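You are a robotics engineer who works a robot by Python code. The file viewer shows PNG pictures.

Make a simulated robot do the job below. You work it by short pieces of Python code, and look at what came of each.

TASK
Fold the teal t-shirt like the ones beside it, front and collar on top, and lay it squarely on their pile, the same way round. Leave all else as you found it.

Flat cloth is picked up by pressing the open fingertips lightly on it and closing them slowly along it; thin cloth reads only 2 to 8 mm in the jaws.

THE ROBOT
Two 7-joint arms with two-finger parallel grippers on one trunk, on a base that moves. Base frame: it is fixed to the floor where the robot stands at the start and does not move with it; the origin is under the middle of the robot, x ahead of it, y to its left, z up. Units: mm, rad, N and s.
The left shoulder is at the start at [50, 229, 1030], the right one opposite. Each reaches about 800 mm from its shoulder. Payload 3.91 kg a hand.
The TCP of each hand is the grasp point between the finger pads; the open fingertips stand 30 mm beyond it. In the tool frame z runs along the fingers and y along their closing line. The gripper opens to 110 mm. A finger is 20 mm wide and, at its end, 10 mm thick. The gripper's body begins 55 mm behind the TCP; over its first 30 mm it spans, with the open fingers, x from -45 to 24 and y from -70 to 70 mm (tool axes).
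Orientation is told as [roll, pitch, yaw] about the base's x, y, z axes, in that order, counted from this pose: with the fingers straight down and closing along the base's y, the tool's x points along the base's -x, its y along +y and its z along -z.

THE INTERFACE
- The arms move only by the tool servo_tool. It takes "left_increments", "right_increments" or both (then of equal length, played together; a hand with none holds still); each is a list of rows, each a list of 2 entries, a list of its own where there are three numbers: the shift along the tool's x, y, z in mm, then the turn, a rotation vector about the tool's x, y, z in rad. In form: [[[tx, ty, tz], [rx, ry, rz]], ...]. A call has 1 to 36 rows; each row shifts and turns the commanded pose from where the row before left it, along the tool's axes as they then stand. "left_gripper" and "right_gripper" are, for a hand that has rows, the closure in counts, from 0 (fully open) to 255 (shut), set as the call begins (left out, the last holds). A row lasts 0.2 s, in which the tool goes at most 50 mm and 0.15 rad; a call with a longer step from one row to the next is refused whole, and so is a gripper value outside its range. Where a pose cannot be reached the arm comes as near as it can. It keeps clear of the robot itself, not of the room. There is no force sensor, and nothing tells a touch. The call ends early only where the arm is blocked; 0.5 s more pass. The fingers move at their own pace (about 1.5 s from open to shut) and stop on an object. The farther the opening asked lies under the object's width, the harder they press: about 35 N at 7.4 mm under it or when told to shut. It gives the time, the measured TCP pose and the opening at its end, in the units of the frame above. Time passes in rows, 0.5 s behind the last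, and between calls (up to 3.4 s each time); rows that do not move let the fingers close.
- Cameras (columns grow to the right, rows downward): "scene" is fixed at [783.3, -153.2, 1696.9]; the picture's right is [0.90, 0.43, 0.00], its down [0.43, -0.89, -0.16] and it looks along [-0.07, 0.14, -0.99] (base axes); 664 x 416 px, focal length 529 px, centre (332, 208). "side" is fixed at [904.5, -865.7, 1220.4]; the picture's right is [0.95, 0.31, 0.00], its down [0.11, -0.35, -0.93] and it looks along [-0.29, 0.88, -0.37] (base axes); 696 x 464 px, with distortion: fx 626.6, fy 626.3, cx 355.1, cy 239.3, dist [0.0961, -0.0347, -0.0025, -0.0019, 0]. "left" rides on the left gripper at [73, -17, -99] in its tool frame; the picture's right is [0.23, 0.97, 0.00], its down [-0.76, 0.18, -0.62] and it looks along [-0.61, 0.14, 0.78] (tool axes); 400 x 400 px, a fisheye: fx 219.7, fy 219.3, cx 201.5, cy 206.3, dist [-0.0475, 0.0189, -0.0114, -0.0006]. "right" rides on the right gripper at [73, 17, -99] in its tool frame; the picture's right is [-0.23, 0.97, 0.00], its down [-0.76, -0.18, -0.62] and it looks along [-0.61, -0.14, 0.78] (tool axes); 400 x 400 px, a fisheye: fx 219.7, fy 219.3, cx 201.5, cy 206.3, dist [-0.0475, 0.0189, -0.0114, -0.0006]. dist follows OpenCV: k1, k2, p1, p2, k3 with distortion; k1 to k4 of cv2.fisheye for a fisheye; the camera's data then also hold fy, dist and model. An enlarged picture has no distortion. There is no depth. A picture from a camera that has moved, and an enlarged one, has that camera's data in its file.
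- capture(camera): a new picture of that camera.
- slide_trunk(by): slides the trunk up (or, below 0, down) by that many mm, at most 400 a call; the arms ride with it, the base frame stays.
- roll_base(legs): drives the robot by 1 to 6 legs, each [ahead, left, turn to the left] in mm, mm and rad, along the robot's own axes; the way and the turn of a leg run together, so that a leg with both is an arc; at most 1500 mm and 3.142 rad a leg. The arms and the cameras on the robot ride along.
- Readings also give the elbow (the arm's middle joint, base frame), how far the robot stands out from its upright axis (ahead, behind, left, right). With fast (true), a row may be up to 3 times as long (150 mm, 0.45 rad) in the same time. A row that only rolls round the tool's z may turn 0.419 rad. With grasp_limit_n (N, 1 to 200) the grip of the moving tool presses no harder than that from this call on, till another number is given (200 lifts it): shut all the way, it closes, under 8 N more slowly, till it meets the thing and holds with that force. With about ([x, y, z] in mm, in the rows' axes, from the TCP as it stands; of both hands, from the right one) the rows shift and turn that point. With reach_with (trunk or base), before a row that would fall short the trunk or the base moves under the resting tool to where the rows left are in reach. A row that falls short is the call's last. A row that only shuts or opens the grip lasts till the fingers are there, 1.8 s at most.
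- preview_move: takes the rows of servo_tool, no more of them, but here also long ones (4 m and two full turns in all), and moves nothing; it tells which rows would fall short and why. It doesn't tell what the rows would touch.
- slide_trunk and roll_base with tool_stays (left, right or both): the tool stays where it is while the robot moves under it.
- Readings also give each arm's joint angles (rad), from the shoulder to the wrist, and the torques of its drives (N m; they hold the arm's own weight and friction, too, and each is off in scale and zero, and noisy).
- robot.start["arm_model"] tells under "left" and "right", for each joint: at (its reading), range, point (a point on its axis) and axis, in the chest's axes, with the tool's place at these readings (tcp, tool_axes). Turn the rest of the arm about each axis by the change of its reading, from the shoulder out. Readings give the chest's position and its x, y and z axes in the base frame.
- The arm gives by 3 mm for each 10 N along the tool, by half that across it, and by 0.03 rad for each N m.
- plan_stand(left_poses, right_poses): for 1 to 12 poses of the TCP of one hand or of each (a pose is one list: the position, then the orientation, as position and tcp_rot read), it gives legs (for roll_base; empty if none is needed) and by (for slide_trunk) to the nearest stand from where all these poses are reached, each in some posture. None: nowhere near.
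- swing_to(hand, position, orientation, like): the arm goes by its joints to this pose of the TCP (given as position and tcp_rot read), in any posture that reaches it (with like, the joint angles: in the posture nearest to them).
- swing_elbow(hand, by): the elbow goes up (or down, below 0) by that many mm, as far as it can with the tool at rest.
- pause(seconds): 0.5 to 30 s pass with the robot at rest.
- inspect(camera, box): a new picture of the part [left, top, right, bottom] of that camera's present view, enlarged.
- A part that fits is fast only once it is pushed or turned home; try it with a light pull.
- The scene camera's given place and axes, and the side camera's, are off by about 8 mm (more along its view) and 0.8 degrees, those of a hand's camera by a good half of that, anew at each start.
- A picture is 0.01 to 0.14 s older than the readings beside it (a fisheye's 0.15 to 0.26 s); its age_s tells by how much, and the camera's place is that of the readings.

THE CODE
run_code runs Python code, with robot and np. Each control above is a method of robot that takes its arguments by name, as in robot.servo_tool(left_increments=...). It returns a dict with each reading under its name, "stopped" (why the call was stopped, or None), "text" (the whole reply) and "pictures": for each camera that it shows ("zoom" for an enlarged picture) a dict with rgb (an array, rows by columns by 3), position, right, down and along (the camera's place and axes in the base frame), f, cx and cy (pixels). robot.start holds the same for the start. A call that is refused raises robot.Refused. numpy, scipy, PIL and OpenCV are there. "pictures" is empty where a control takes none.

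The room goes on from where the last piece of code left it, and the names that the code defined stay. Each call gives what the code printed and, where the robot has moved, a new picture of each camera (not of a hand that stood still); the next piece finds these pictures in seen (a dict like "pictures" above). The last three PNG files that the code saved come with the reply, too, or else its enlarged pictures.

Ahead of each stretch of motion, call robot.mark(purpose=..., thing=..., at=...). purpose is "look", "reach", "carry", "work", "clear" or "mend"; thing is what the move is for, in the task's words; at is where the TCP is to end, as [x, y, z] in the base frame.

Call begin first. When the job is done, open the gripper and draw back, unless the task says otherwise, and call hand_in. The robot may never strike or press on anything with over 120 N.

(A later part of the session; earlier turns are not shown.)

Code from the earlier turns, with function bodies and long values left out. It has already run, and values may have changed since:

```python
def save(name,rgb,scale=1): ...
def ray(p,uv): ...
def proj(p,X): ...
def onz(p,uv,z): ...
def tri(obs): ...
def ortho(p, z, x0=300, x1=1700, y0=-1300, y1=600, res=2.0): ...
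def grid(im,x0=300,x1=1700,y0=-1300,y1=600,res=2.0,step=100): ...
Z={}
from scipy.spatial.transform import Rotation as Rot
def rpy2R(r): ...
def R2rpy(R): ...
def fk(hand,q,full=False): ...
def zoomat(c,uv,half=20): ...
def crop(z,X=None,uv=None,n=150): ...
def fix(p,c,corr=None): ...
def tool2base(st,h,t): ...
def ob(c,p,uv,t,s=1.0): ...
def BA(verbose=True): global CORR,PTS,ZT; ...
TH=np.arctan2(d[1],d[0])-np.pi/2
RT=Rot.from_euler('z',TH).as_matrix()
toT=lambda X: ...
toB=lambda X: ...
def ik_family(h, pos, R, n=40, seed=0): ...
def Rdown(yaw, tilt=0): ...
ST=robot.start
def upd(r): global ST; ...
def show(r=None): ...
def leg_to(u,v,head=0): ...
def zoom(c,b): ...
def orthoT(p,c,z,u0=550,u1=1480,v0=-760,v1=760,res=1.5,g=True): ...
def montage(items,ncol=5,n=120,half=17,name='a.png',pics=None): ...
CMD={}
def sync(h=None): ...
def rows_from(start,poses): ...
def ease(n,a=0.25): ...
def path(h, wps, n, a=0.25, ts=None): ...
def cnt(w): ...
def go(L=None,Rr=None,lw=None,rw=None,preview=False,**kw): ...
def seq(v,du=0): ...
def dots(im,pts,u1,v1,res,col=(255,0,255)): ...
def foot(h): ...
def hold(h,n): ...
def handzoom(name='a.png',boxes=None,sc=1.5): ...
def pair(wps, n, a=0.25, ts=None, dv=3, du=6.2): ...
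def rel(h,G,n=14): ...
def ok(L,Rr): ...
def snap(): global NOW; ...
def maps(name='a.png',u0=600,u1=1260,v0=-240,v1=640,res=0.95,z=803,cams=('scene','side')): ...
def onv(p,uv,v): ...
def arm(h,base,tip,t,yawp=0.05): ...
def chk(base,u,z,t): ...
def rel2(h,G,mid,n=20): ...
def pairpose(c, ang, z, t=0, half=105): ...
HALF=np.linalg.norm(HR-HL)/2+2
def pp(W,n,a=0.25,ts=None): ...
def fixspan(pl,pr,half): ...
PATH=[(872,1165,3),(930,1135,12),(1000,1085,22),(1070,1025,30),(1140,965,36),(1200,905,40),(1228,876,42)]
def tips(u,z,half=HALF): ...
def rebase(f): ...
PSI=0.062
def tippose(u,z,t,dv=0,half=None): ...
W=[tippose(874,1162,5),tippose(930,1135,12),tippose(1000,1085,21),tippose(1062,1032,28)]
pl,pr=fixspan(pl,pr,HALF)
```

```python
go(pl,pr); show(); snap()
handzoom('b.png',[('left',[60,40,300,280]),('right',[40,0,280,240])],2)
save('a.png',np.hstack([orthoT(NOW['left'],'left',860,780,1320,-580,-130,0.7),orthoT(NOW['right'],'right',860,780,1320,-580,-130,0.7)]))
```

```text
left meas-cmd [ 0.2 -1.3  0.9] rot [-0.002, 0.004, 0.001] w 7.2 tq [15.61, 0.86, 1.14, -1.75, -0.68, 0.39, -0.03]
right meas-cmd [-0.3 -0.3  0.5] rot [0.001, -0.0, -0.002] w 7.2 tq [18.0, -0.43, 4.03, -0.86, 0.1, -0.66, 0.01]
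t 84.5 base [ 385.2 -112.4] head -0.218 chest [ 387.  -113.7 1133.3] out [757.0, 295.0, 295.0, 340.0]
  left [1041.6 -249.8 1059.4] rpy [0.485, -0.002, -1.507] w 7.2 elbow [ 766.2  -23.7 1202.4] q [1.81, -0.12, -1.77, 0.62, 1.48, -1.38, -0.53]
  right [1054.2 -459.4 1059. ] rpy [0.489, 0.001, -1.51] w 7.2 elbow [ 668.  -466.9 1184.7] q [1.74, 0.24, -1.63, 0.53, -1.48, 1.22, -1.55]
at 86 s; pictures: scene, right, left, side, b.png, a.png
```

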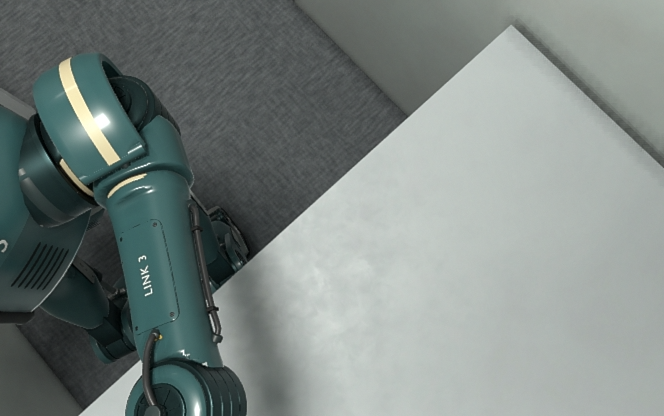

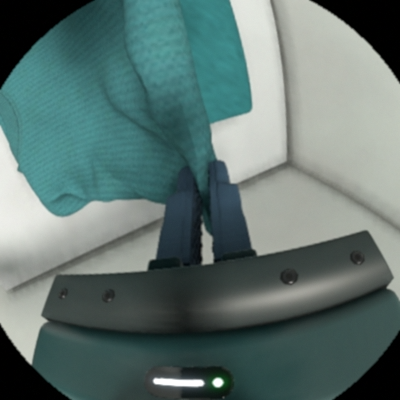

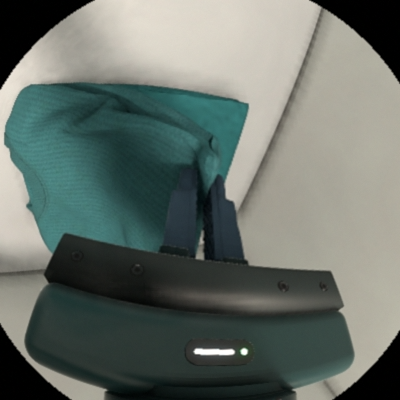

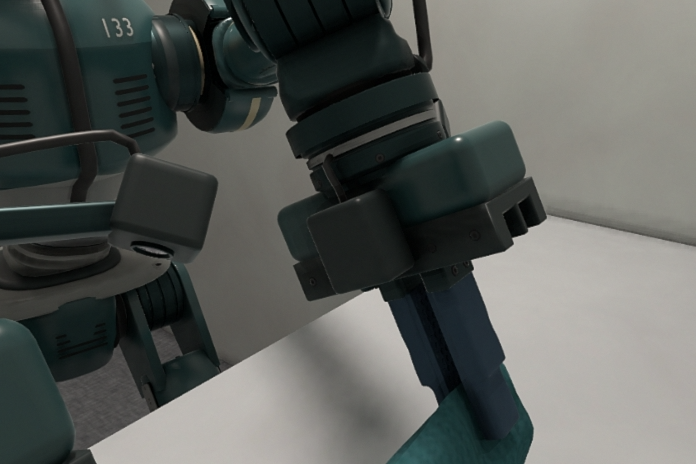

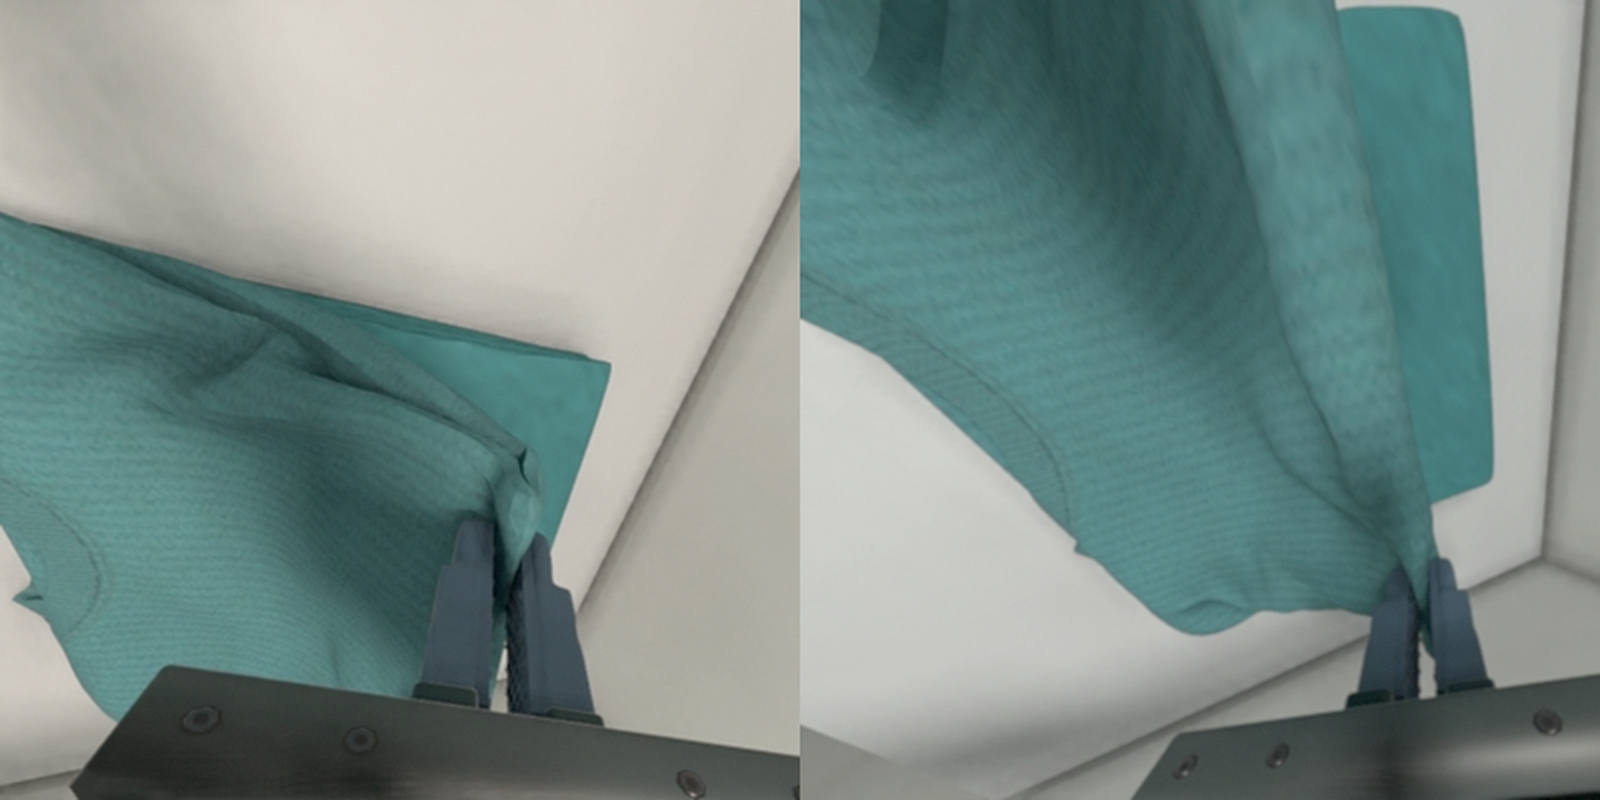

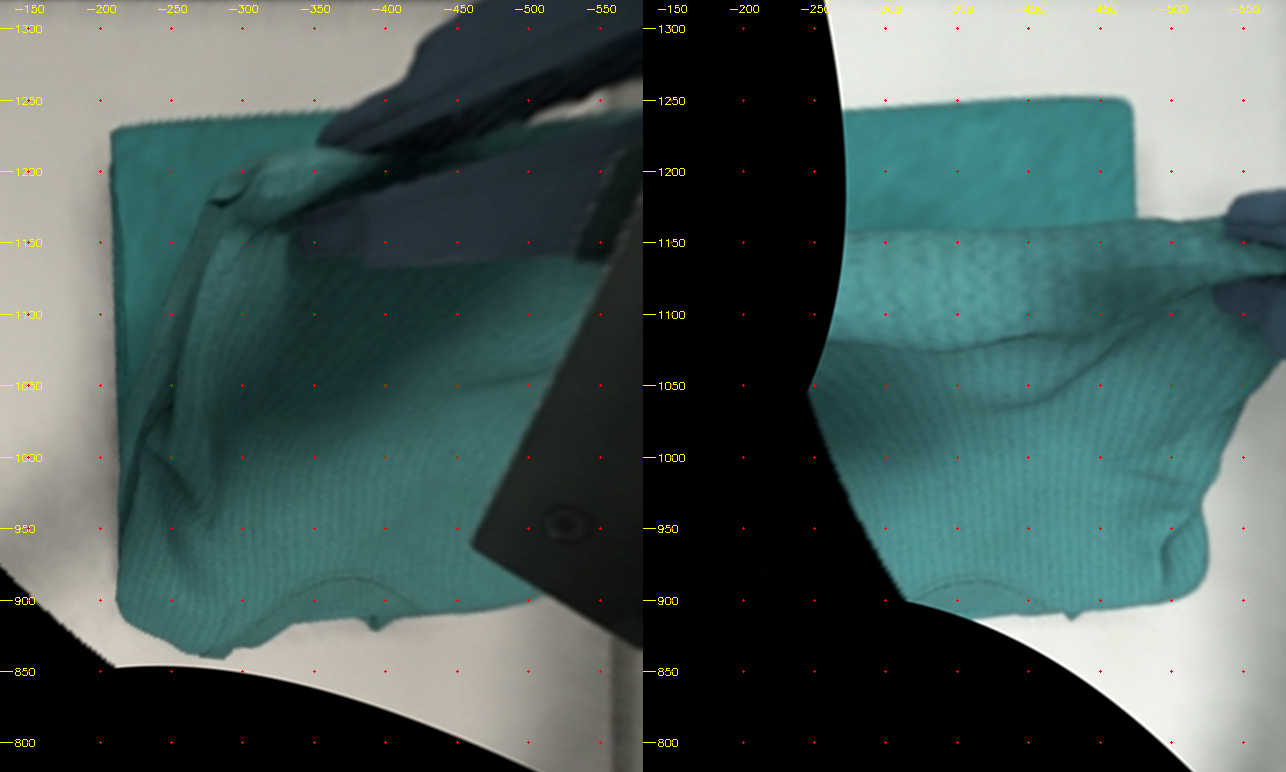

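```python
def tips(u,z,half=HALF):
    c=np.array([u,-361+(u-935)*0.064,z]); e=np.array([-0.062,1,0])*half
    return c+e,c-e
for B1 in [(500,-105,-12),(505,-100,-12),(510,-100,-12.5),(505,-105,-11)]:
    b1=(B1[0],B1[1],np.radians(B1[2]),1133); print(B1)
    for u,z,t in [(1062,1032,28),(1140,965,34),(1200,905,38),(1224,876,40),(1224,876,44)]: print('  1',chk(b1,u,z,t))
s2=fix(NOW['side'],'side')
save('a.png',np.clip(255*(zoom('side',[0,200,300,464])['rgb']/255.)**0.6,0,255),1.5)
for uv in [(219,370),(203,312),(184,266)]: print([onv(s2,uv,v).tolist() for v in (30,60)])
```

```text
(500, -105, -12)
  1 u1062 z1032 t28 | L d515 w94 | R d489 w72 Ev-580
  1 u1140 z965 t34 | L d547 w80 | R d536 w58 Ev-544
  1 u1200 z905 t38 | L d584 w67 | R d584 w47 Ev-487
  1 u1224 z876 t40 | L d602 w58 | R d606 w42 Ev-439
  1 u1224 z876 t44 | L d595 w59 | R d596 w37 Ev-464
(505, -100, -12)
  1 u1062 z1032 t28 | L d516 w94 | R d486 w72 Ev-579
  1 u1140 z965 t34 | L d547 w81 | R d532 w58 Ev-544
  1 u1200 z905 t38 | L d583 w67 | R d581 w47 Ev-490
  1 u1224 z876 t40 | L d601 w59 | R d602 w42 Ev-448
  1 u1224 z876 t44 | L d594 w59 | R d593 w37 Ev-470
(510, -100, -12.5)
  1 u1062 z1032 t28 | L d510 w95 | R d483 w72 Ev-581
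  1 u1140 z965 t34 | L d541 w82 | R d530 w58 Ev-547
  1 u1200 z905 t38 | L d577 w68 | R d578 w47 Ev-494
  1 u1224 z876 t40 | L d595 w61 | R d599 w42 Ev-456
  1 u1224 z876 t44 | L d588 w61 | R d590 w37 Ev-475
(505, -105, -11)
  1 u1062 z1032 t28 | L d516 w94 | R d481 w73 Ev-585
  1 u1140 z965 t34 | L d547 w81 | R d527 w59 Ev-551
  1 u1200 z905 t38 | L d584 w67 | R d576 w47 Ev-500
  1 u1224 z876 t40 | L d602 w59 | R d597 w42 Ev-463
  1 u1224 z876 t44 | L d595 w59 | R d588 w37 Ev-481
[[488.06093149357764, 30.0, 686.1678392518372], [448.202720754858, 60.0, 654.2664958499366]]
[[461.71194896833845, 30.0, 776.3796385521334], [420.2934373128476, 60.0, 749.820344051628]]
[[426.5626569925306, 30.0, 841.4953334105577], [383.0627187604658, 60.0, 818.7919782536865]]
at 86 s; pictures: a.png
```

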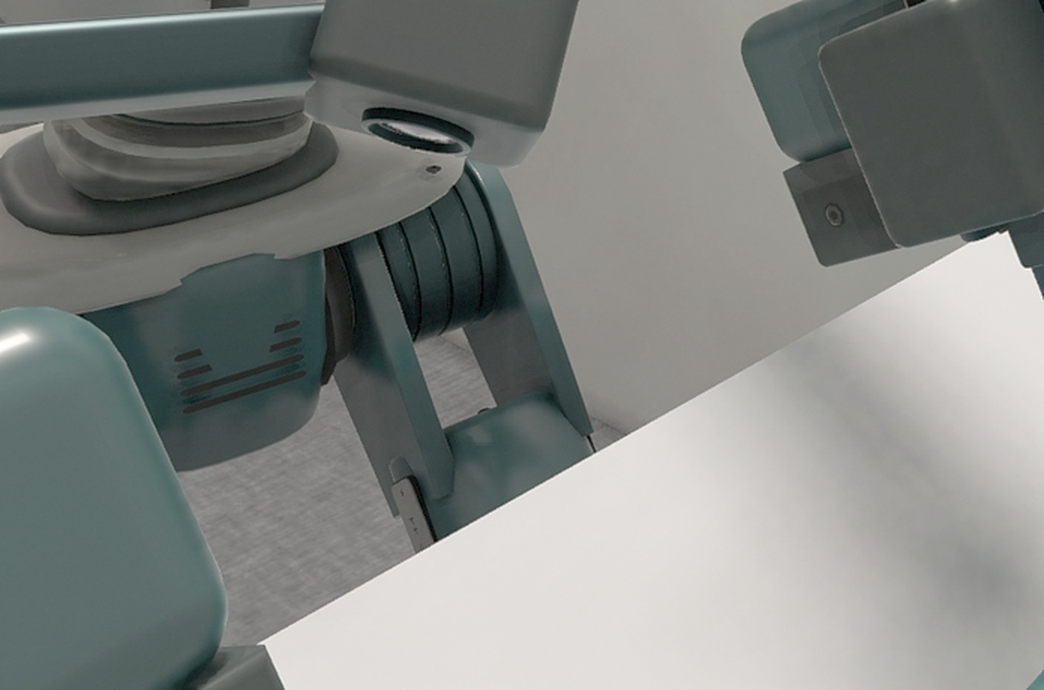

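```python
for B1 in [(515,-80,-13.5),(520,-70,-14),(525,-60,-14.5),(530,-50,-15)]:
    b1=(B1[0],B1[1],np.radians(B1[2]),1133); print(B1)
    for u,z,t in [(1062,1032,28),(1100,1000,31),(1224,876,42)]: print('  1',chk(b1,u,z,t))
    l,r=tips(1224,876); print('   left elbow',arm('left',b1,l,np.radians(42))[1])
```

```text
(515, -80, -13.5)
  1 u1062 z1032 t28 | L d518 w95 | R d488 w72 Ev-566
  1 u1100 z1000 t31 | L d530 w89 | R d508 w65 Ev-552
  1 u1224 z876 t42 | L d596 w61 | R d598 w39 Ev-448
   left elbow [ 891.2   -7.3 1085.4]
(520, -70, -14)
  1 u1062 z1032 t28 | L d520 w96 | R d488 w72 Ev-559
  1 u1100 z1000 t31 | L d532 w90 | R d508 w65 Ev-546
  1 u1224 z876 t42 | L d597 w61 | R d597 w39 Ev-444
   left elbow [ 894.6   -4.7 1085.4]
(525, -60, -14.5)
  1 u1062 z1032 t28 | L d523 w96 | R d489 w72 Ev-553
  1 u1100 z1000 t31 | L d534 w90 | R d509 w65 Ev-540
  1 u1224 z876 t42 | L d597 w62 | R d597 w40 Ev-439
   left elbow [ 897.7   -2.6 1085.4]
(530, -50, -15)
  1 u1062 z1032 t28 | L d526 w96 | R d490 w71 Ev-546
  1 u1100 z1000 t31 | L d536 w90 | R d510 w65 Ev-533
  1 u1224 z876 t42 | L d599 w62 | R d597 w40 Ev-434
   left elbow [ 900.2   -0.7 1085.4]
at 86 s; pictures: none, as the robot has not moved
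```

```python
before={h:CMD[h] for h in CMD}
upd(robot.roll_base(legs=[leg_to(519,-70,np.radians(-14))],tool_stays='both')); show(); print(ST['text'][-500:])
sync(); print([CMD[h][0]-before[h][0] for h in CMD])
W=[tippose(1125,985,33),tippose(1185,925,38),tippose(1212,892,41)]
pl,pr=pp(W,16,0.25); pl,pr=fixspan(pl,pr,HALF)
go(pl,pr,preview=True)
```

```text
STOPPED: stopped in leg 1: the robot was blocked (the scanner: something stands in the base's way); the commanded pose is now the measured one
t 91.5 base [490.5 -80.3] head -0.243 chest [ 489.9  -81.2 1134.1] out [668.0, 295.0, 295.0, 476.0]
  left [1042.  -248.6 1058.8] rpy [0.492, -0.001, -1.508] w 7.2 elbow [ 871.2   38.2 1239.2] q [1.93, -0.02, -1.81, 1.15, 1.51, -1.44, -0.1]
  right [1054.2 -459.2 1058.5] rpy [0.49, 0.004, -1.504] w 7.2 elbow [ 677.7 -549.8 1195.2] q [1.82, 0.69, -1.7, 1.29, -1.53, 1.19, -1.26]

right_joint torques: [15.41, -1.26, 7.08, -0.86, -0.11, -0.62, 0.04]
right_elbow: [429.6, -759.6, 1195.2]
trunk travel left (down, up): [-354.0, 149.0]
robot x, y, heading: [427.1, -254.2, -0.618]
stands out: [668.0, 295.0, 295.0, 476.0]
chest position: [426.2, -254.8, 1134.1]
chest axes: [[0.8162, -0.5778, -0.0001], [0.5778, 0.8162, 0.0], [0.0001, -0.0001, 1.0]]
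stopped in leg 1: the robot was blocked (the scanner: something stands in the base's way); the commanded pose is now the measured one
[array([ 0.5, -0.1,  0.3]), array([-0.3, -0.1,  0. ])]
left_increments 16 max step 17.1 0.019
right_increments 16 max step 17.2 0.019
every row is in reach
at 92 s; pictures: scene, side
```

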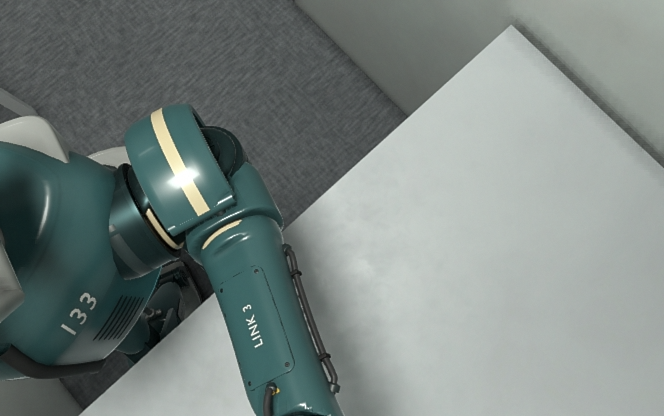

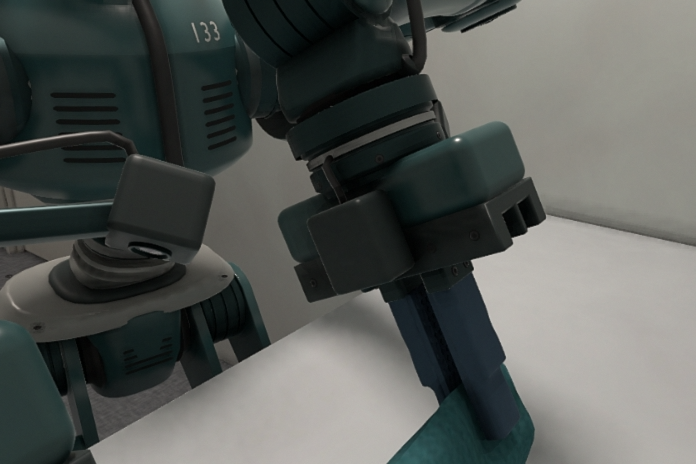

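```python
for zc in (1134,1060):
    b1=(490,-81,-0.243,zc)
    for u,z,t in [(1224,876,45),(1224,876,48),(1224,876,52),(1224,876,56)]: print(zc,chk(b1,u,z,t))
for t in (46,49,52):
    W=[tippose(1125,985,35),tippose(1185,925,43),tippose(1224,877,t)]
    pl,pr=pp(W,18,0.25); pl,pr=fixspan(pl,pr,HALF); print(t); go(pl,pr,preview=True)
```

```text
1134 u1224 z876 t45 | L d608 w54 | R d617 wnan Evnan
1134 u1224 z876 t48 | L d604 w55 | R d611 wnan Evnan
1134 u1224 z876 t52 | L d599 w55 | R d604 w27 Ev-434
1134 u1224 z876 t56 | L d595 w56 | R d598 w22 Ev-449
1060 u1224 z876 t45 | L d600 w63 | R d609 w43 Ev-414
1060 u1224 z876 t48 | L d595 w63 | R d602 w39 Ev-440
1060 u1224 z876 t52 | L d588 w63 | R d593 w34 Ev-459
1060 u1224 z876 t56 | L d583 w63 | R d586 w28 Ev-473
46
left_increments 18 max step 16.6 0.027
right_increments 18 max step 16.6 0.027
right hand would fall short: row 17 (row 17: the arm is stretched; short by 4.0 mm and 0.0 rad; the last pose is in reach with the trunk moved by -50.0 mm; with reach_with the robot looks for a place from which the rows are in reach)
49
left_increments 18 max step 16.6 0.028
right_increments 18 max step 16.6 0.028
every row is in reach
52
left_increments 18 max step 16.6 0.041
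right_increments 18 max step 16.7 0.042
every row is in reach
at 92 s; pictures: scene, side
```

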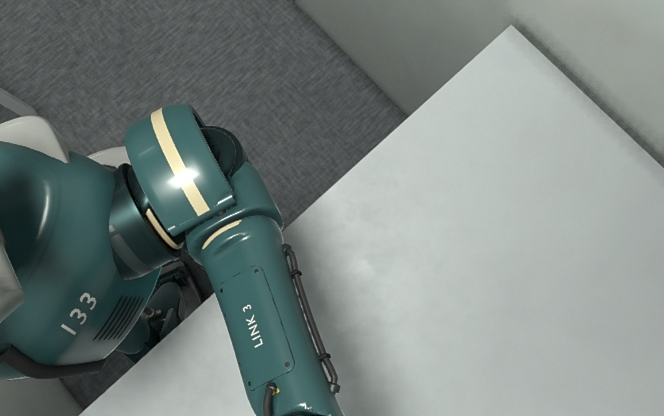

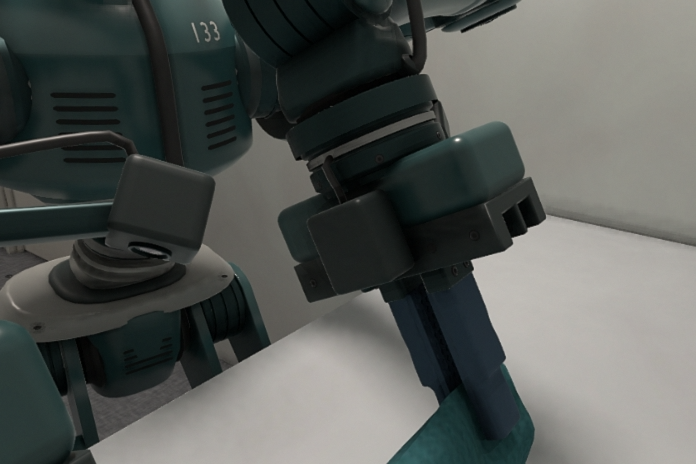

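```python
W=[tippose(1125,980,34),tippose(1178,925,41),tippose(1208,893,46)]
pl,pr=pp(W,16,0.25); pl,pr=fixspan(pl,pr,HALF); ok(pl,pr)
go(pl,pr); show(); snap()
handzoom('b.png',[('left',[0,40,280,280]),('right',[0,0,280,280])],2)
save('a.png',np.hstack([orthoT(NOW['left'],'left',868,780,1320,-580,-130,0.7),orthoT(NOW['right'],'right',868,780,1320,-580,-130,0.7)]))
```

```text
left meas-cmd [-0.9 -0.1  0.5] rot [-0.002, -0.0, 0.0] w 7.1 tq [15.72, -0.48, 0.69, -2.72, -1.05, 0.19, -0.01]
right meas-cmd [-0.6 -0.7 -0.3] rot [-0.002, -0.001, 0.001] w 7.1 tq [18.97, 0.14, 3.73, 0.53, 0.01, -0.93, 0.08]
t 95.2 base [490.5 -80.3] head -0.243 chest [ 489.8  -81.1 1134.6] out [803.0, 295.0, 295.0, 354.0]
  left [1179.  -239.6  914.3] rpy [0.803, -0.002, -1.508] w 7.1 elbow [ 867.7  -17.1 1120. ] q [1.56, -0.19, -2.06, 0.62, 1.14, -1.0, -0.16]
  right [1192.4 -450.8  913.5] rpy [0.804, -0.002, -1.507] w 7.1 elbow [ 759.5 -451.4 1091.5] q [1.43, 0.29, -1.61, 0.57, -1.56, 0.61, -1.6]
at 95 s; pictures: scene, right, left, side, b.png, a.png
```

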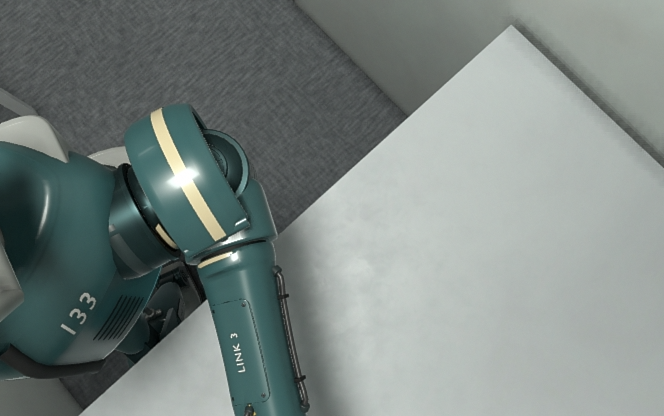

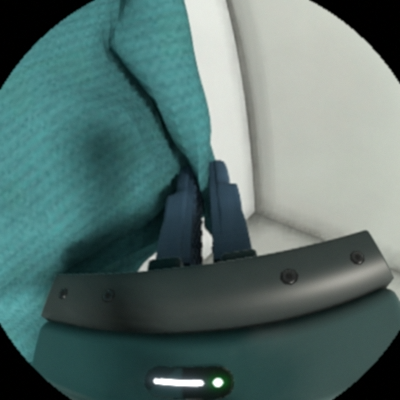

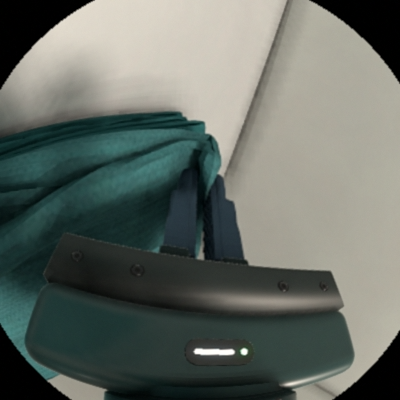

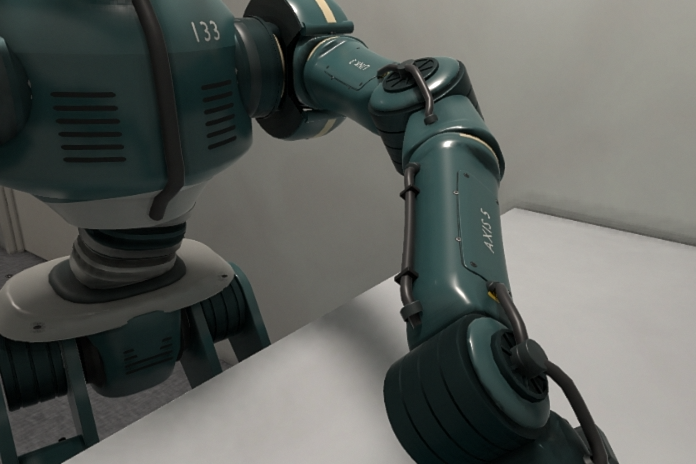

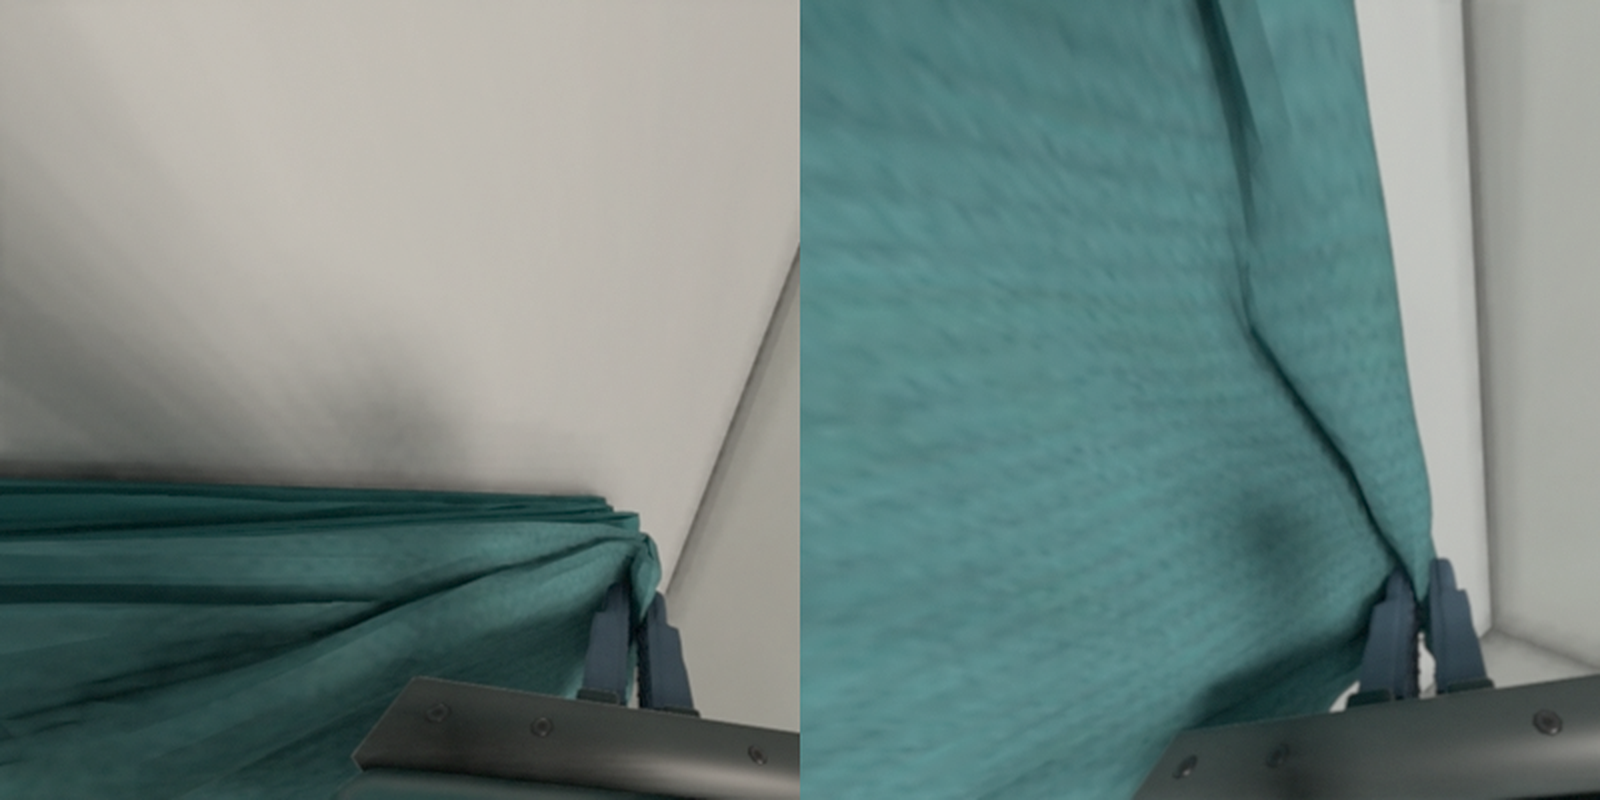

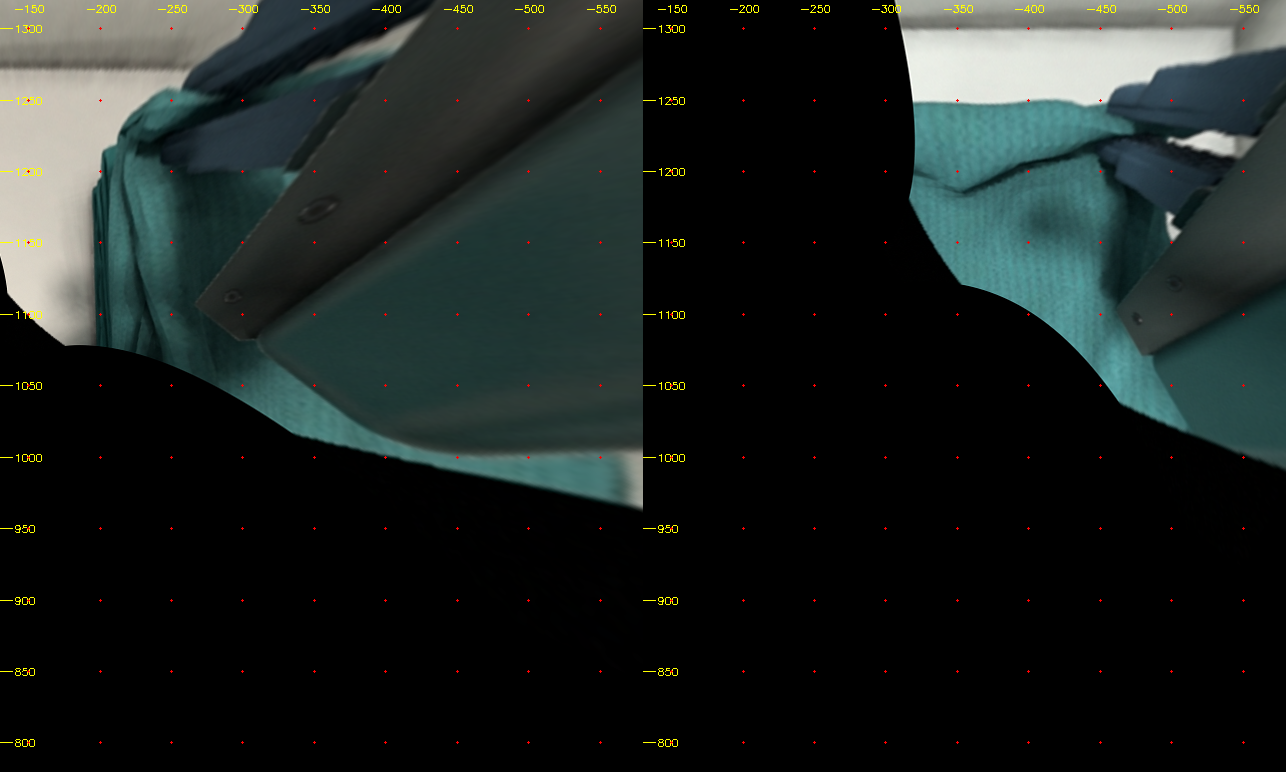

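```python
Z['a']=zoom('left',[0,110,30,330]); Z['b']=zoom('right',[0,100,30,320]); Z['c']=zoom('left',[150,100,250,200])
save('b.png',np.clip(255*(np.hstack([Z['a']['rgb'],Z['b']['rgb']])/255.)**0.7,0,255),2)
save('c.png',np.clip(255*(Z['c']['rgb']/255.)**0.6,0,255),2)
save('a.png',np.hstack([orthoT(Z['a'],'left',868,780,1320,-580,-130,0.7),orthoT(Z['b'],'right',868,780,1320,-580,-130,0.7)]))
```

```text
at 95 s; pictures: b.png, c.png, a.png
```

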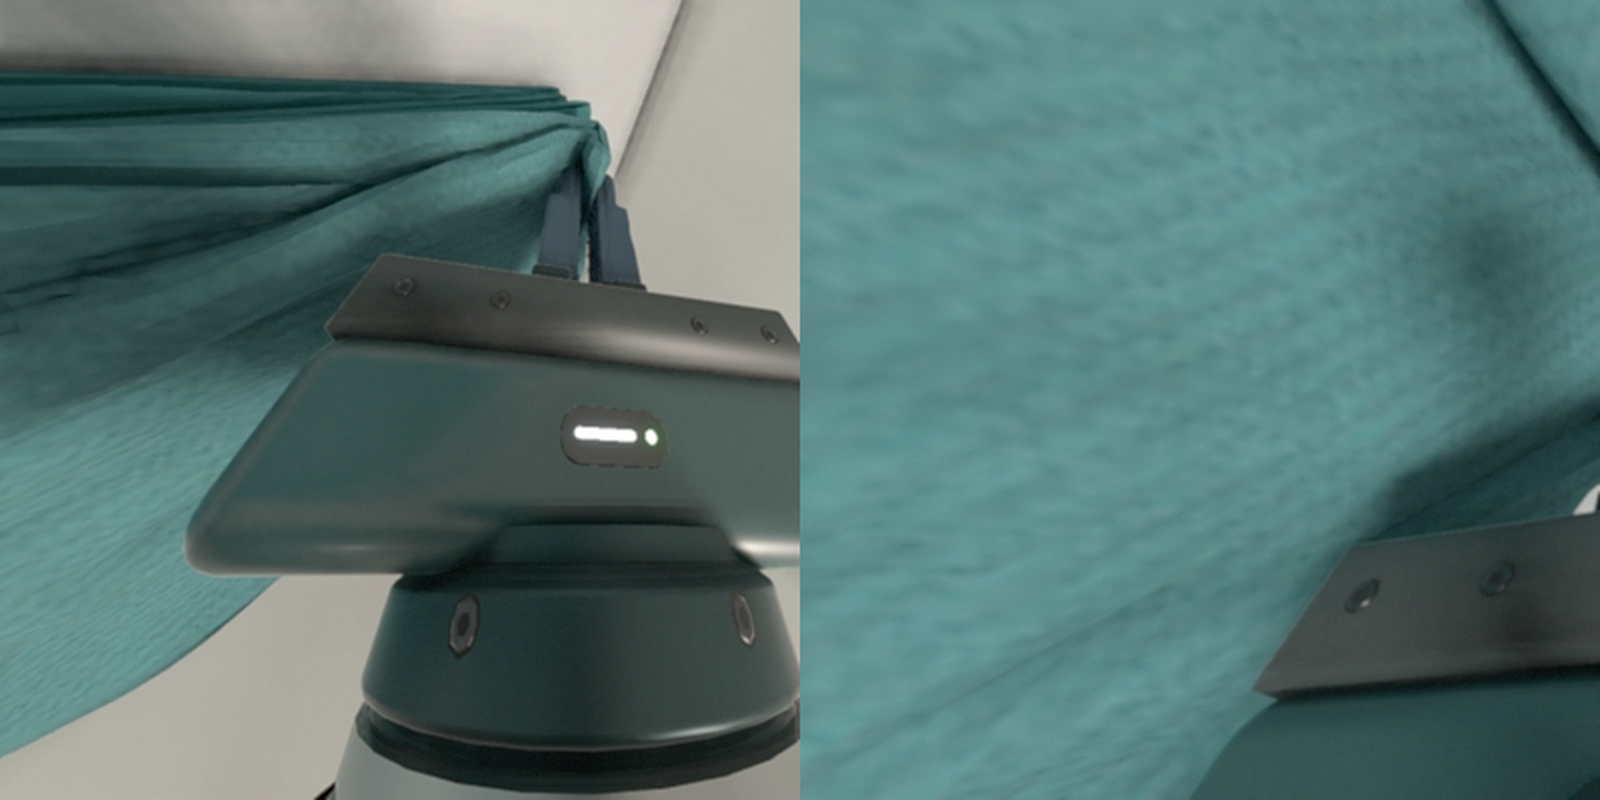

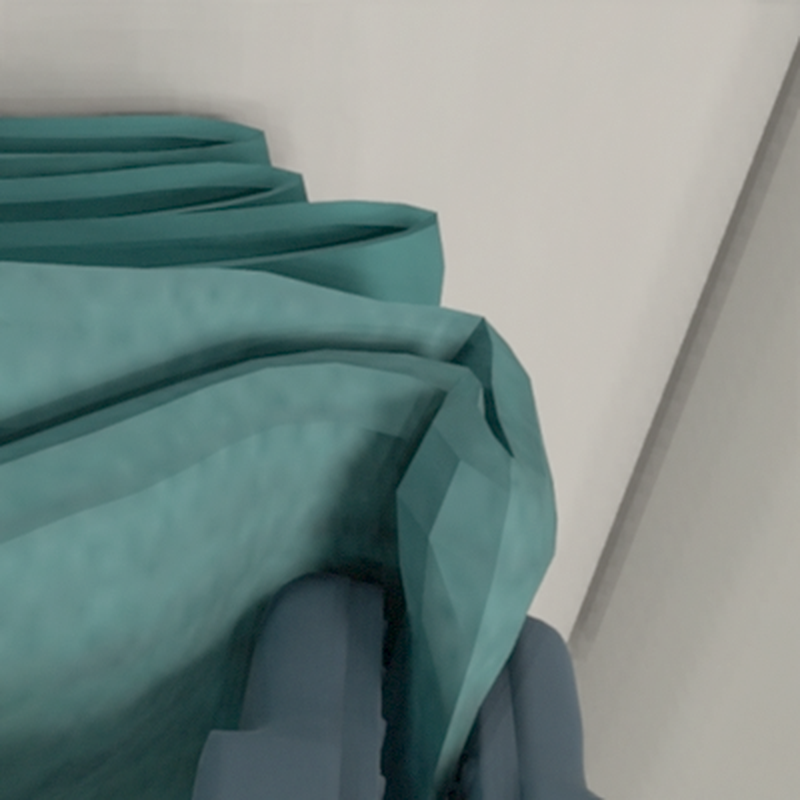

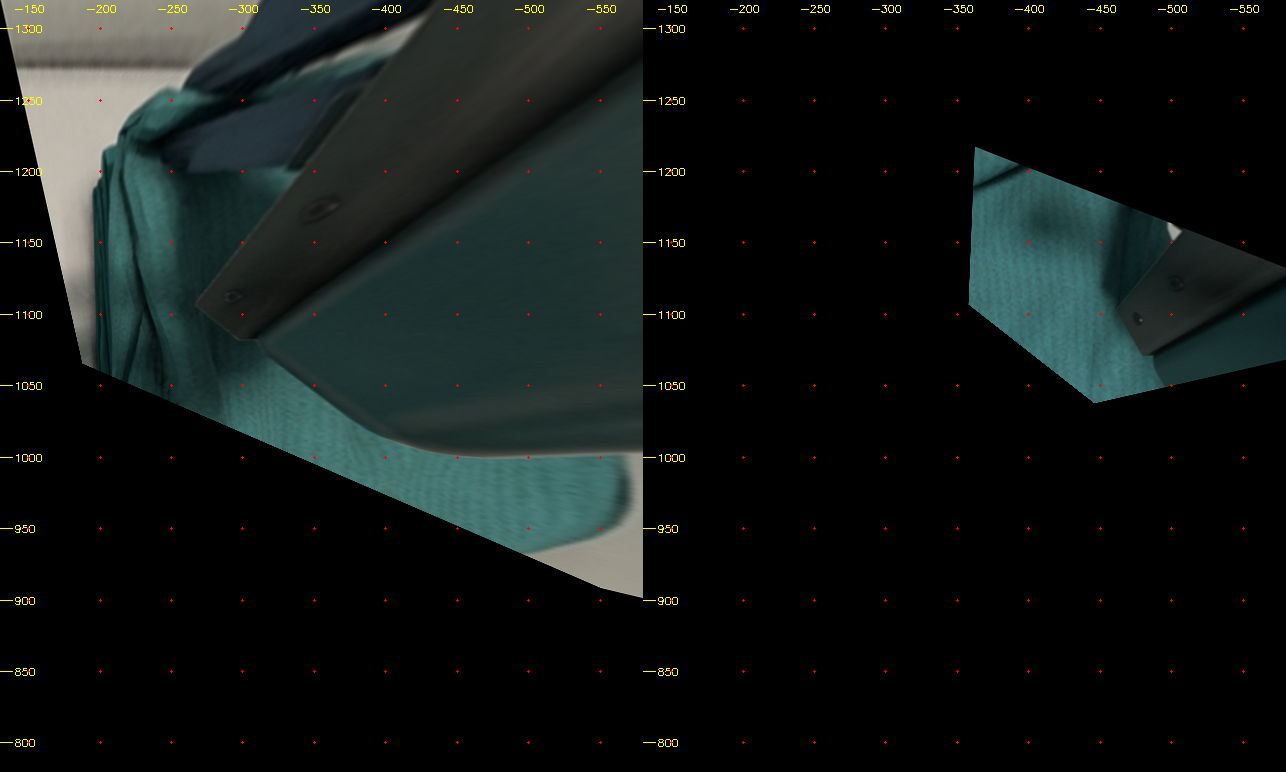

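```python
X,res=tri([(fix(Z['c'],'left'),np.array((437,212))/2),(fix(Z['Rf'],'right'),np.array((428,147))/1.5),(fix(Z['Lp'],'left'),np.array((611,964))/2.5),(fix(Z[4],'left'),np.array((322,472))/2)])
print(toT(X),res)
zc=fix(Z['c'],'left')
for uv in [(485,318),(555,540),(398,490),(340,363),(250,270)]: print(uv,[onv(zc,np.array(uv)/2,v).round(0).tolist() for v in(-208,-215)])
print(toT(tool2base(ST,'left',(0,0,30))),toT(tool2base(ST,'right',(0,0,30))))
```

```text
[1243.7 -210.8  843.3] [np.float64(1.8049496893100103), np.float64(3.3256648992232347), np.float64(2.3149032616676566), np.float64(2.6993089636137615)]
(485, 318) [[1214.0, -208.0, 879.0], [1234.0, -215.0, 864.0]]
(555, 540) [[1179.0, -208.0, 916.0], [1194.0, -215.0, 907.0]]
(398, 490) [[1172.0, -208.0, 906.0], [1186.0, -215.0, 895.0]]
(340, 363) [[1186.0, -208.0, 886.0], [1202.0, -215.0, 872.0]]
(250, 270) [[1193.0, -208.0, 866.0], [1210.0, -215.0, 849.0]]
[1200.5 -238.3  893.5] [1213.9 -449.5  892.7]
at 95 s; pictures: none, as the robot has not moved
```

```python
pl,pr=pp([tippose(1218,884,48,half=HALF-1)],4,0.4); ok(pl,pr)
go(pl,pr)
robot.mark(purpose='clear',thing='teal t-shirt, let go on the pile',at=toB(tippose(1221,901,48)[0][0]).tolist())
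pl,pr=pp([tippose(1222,901,48,half=HALF-1)],3,0.1); ok(pl,pr)
go(pl,pr,lw=50,rw=50); show(); snap()
handzoom('b.png',[('left',[90,70,290,270]),('right',[70,20,300,250])],2)
```

```text
left meas-cmd [-1.3 -0.5  1.3] rot [-0.002, 0.004, -0.003] w 7.1 tq [15.05, -0.68, 0.14, -2.62, -1.12, 0.27, 0.0]
right meas-cmd [ 0.  -1.1 -0.3] rot [0.003, 0.001, 0.003] w 7.1 tq [18.33, -0.21, 3.44, 0.78, 0.14, -1.03, 0.01]
left meas-cmd [-1.3 -0.1  0.6] rot [-0.0, 0.005, -0.003] w 49.5 tq [14.92, -1.97, 0.3, -2.7, -0.73, 0.31, 0.0]
right meas-cmd [ 0.8  0.4 -0.2] rot [-0.001, -0.0, 0.0] w 50.4 tq [18.4, -0.77, 3.33, 0.19, 0.14, -0.77, 0.01]
t 97.6 base [490.5 -80.3] head -0.243 chest [ 489.9  -81.2 1134.6] out [830.0, 295.0, 295.0, 326.0]
  left [1191.9 -239.8  921.7] rpy [0.833, 0.0, -1.511] w 49.5 elbow [ 859.9  -25.7 1115.5] q [1.54, -0.23, -2.05, 0.49, 1.14, -0.97, -0.22]
  right [1207.  -447.9  920.9] rpy [0.838, -0.001, -1.508] w 50.4 elbow [ 769.1 -429.7 1090.9] q [1.42, 0.2, -1.55, 0.42, -1.51, 0.6, -1.72]
at 98 s; pictures: scene, right, left, side, b.png
```

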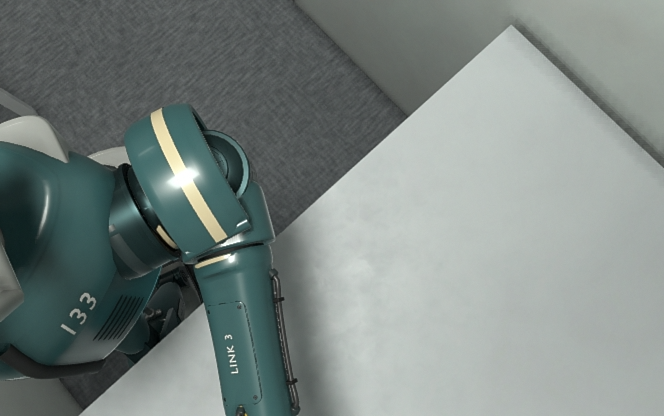

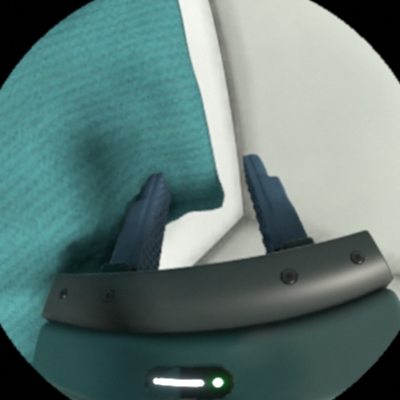

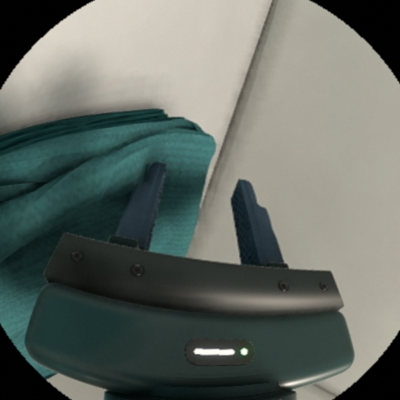

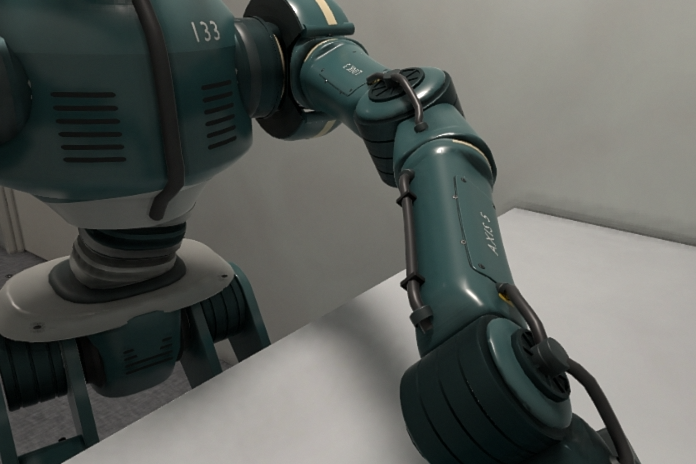

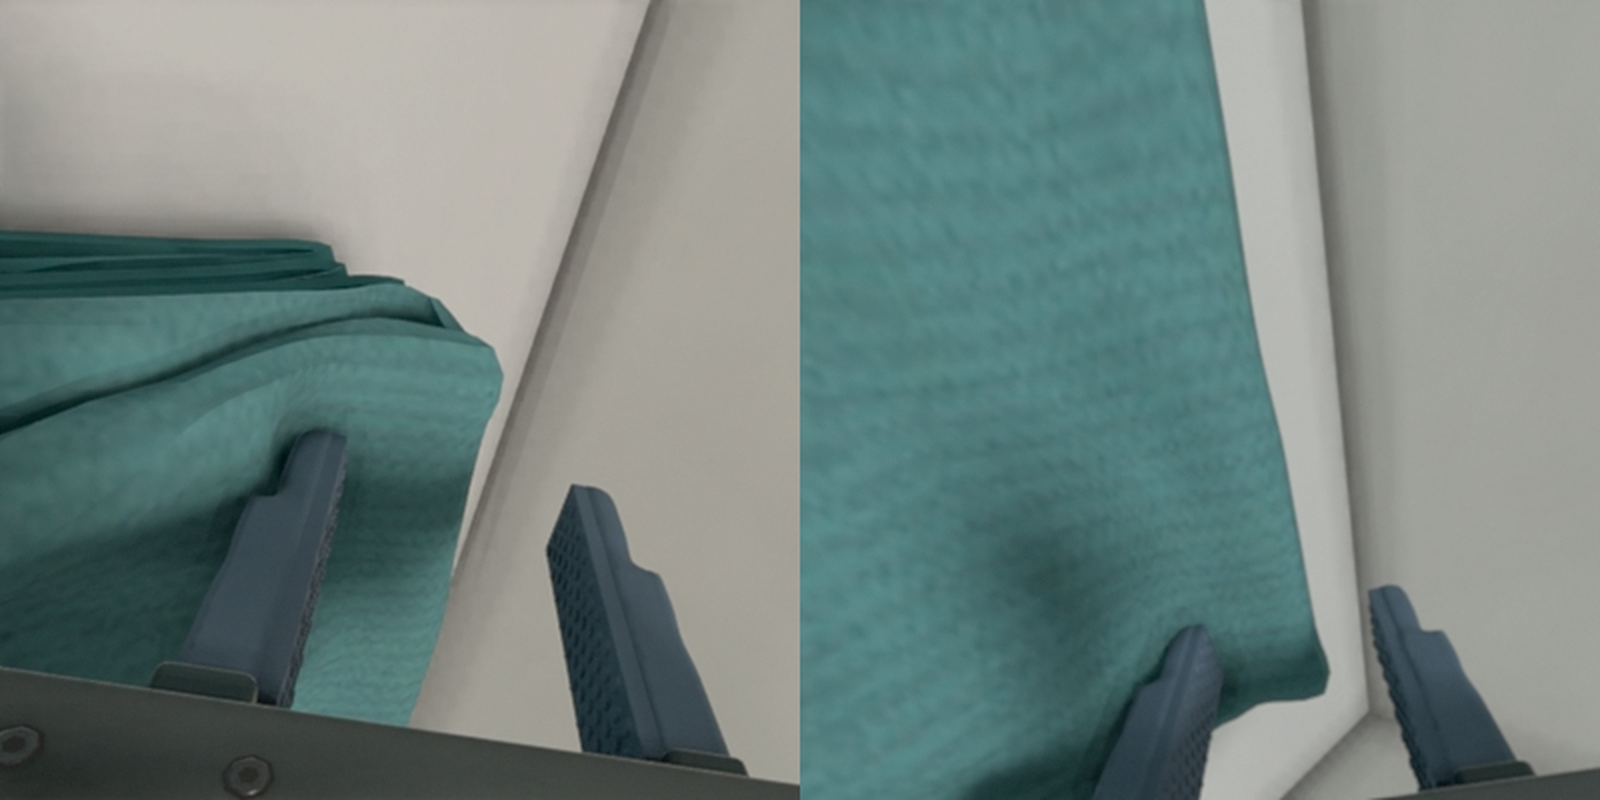

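```python
b1=(490,-81,-0.243,1134)
def out(h,tip,t):
    t=np.radians(t); R=Rot.from_euler('z',PSI).as_matrix()@Rdown(-np.pi/2,t); return (np.array(tip,float)-30*R[:,2],R)
for h,tp,t in [('right',(1195,-440,960),44),('right',(1120,-410,1070),27),('right',(1045,-385,1150),12),('left',(1035,-150,1150),12)]:
    print(h,arm(h,b1,tp,np.radians(t),PSI))
pl=path('left',[out('left',(1195,-232,955),45),out('left',(1115,-190,1070),27),out('left',(1035,-150,1150),12)],16,0.2)
pr=path('right',[out('right',(1208,-442,955),45),out('right',(1125,-412,1070),27),out('right',(1045,-385,1150),12)],16,0.2)
ok(pl,pr)
robot.mark(purpose='clear',thing='teal t-shirt on the pile',at=toB(pl[-1][0]).tolist())
go(pl,pr); show(); snap()
handzoom('b.png',[('left',[70,50,330,290]),('right',[70,0,330,240])],2)
save('a.png',np.hstack([orthoT(NOW['left'],'left',872,820,1320,-580,-130,0.6),orthoT(NOW['right'],'right',872,820,1320,-580,-130,0.6)]))
```

```text
right (np.float64(575.1284963142147), array([ 743.9, -484.5, 1126. ]), np.float64(44.612345221940444))
right (np.float64(562.0070465121454), array([ 734.8, -485. , 1201.3]), np.float64(75.83006304867156))
right (np.float64(569.9836401760073), array([ 730.8, -461.8, 1251.8]), np.float64(100.3982700453501))
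left (np.float64(538.1515734697219), array([ 879.9,  103.4, 1252. ]), np.float64(107.66849994899034))
left meas-cmd [ 0.4 -0.9  0.2] rot [-0.002, 0.002, -0.002] w 49.6 tq [12.54, -0.39, 2.94, -2.73, -0.21, 0.02, -0.04]
right meas-cmd [-0.6 -0.6 -0.8] rot [0.0, -0.006, -0.001] w 50.4 tq [15.55, -0.27, 4.84, -1.3, -0.03, -0.29, -0.03]
t 101.4 base [490.5 -80.3] head -0.243 chest [ 490.   -81.2 1134. ] out [653.0, 295.0, 338.0, 377.0]
  left [1029.2 -151.3 1179.5] rpy [0.207, -0.002, -1.51] w 49.6 elbow [ 865.1  107.1 1281.3] q [2.09, 0.21, -1.66, 1.11, 1.82, -1.74, -0.37]
  right [1038.2 -386.  1178.5] rpy [0.215, 0.0, -1.509] w 50.4 elbow [ 725.2 -461.6 1258.1] q [2.0, 0.34, -1.61, 0.89, -1.37, 1.7, -1.3]
at 101 s; pictures: scene, right, left, side, b.png, a.png
```

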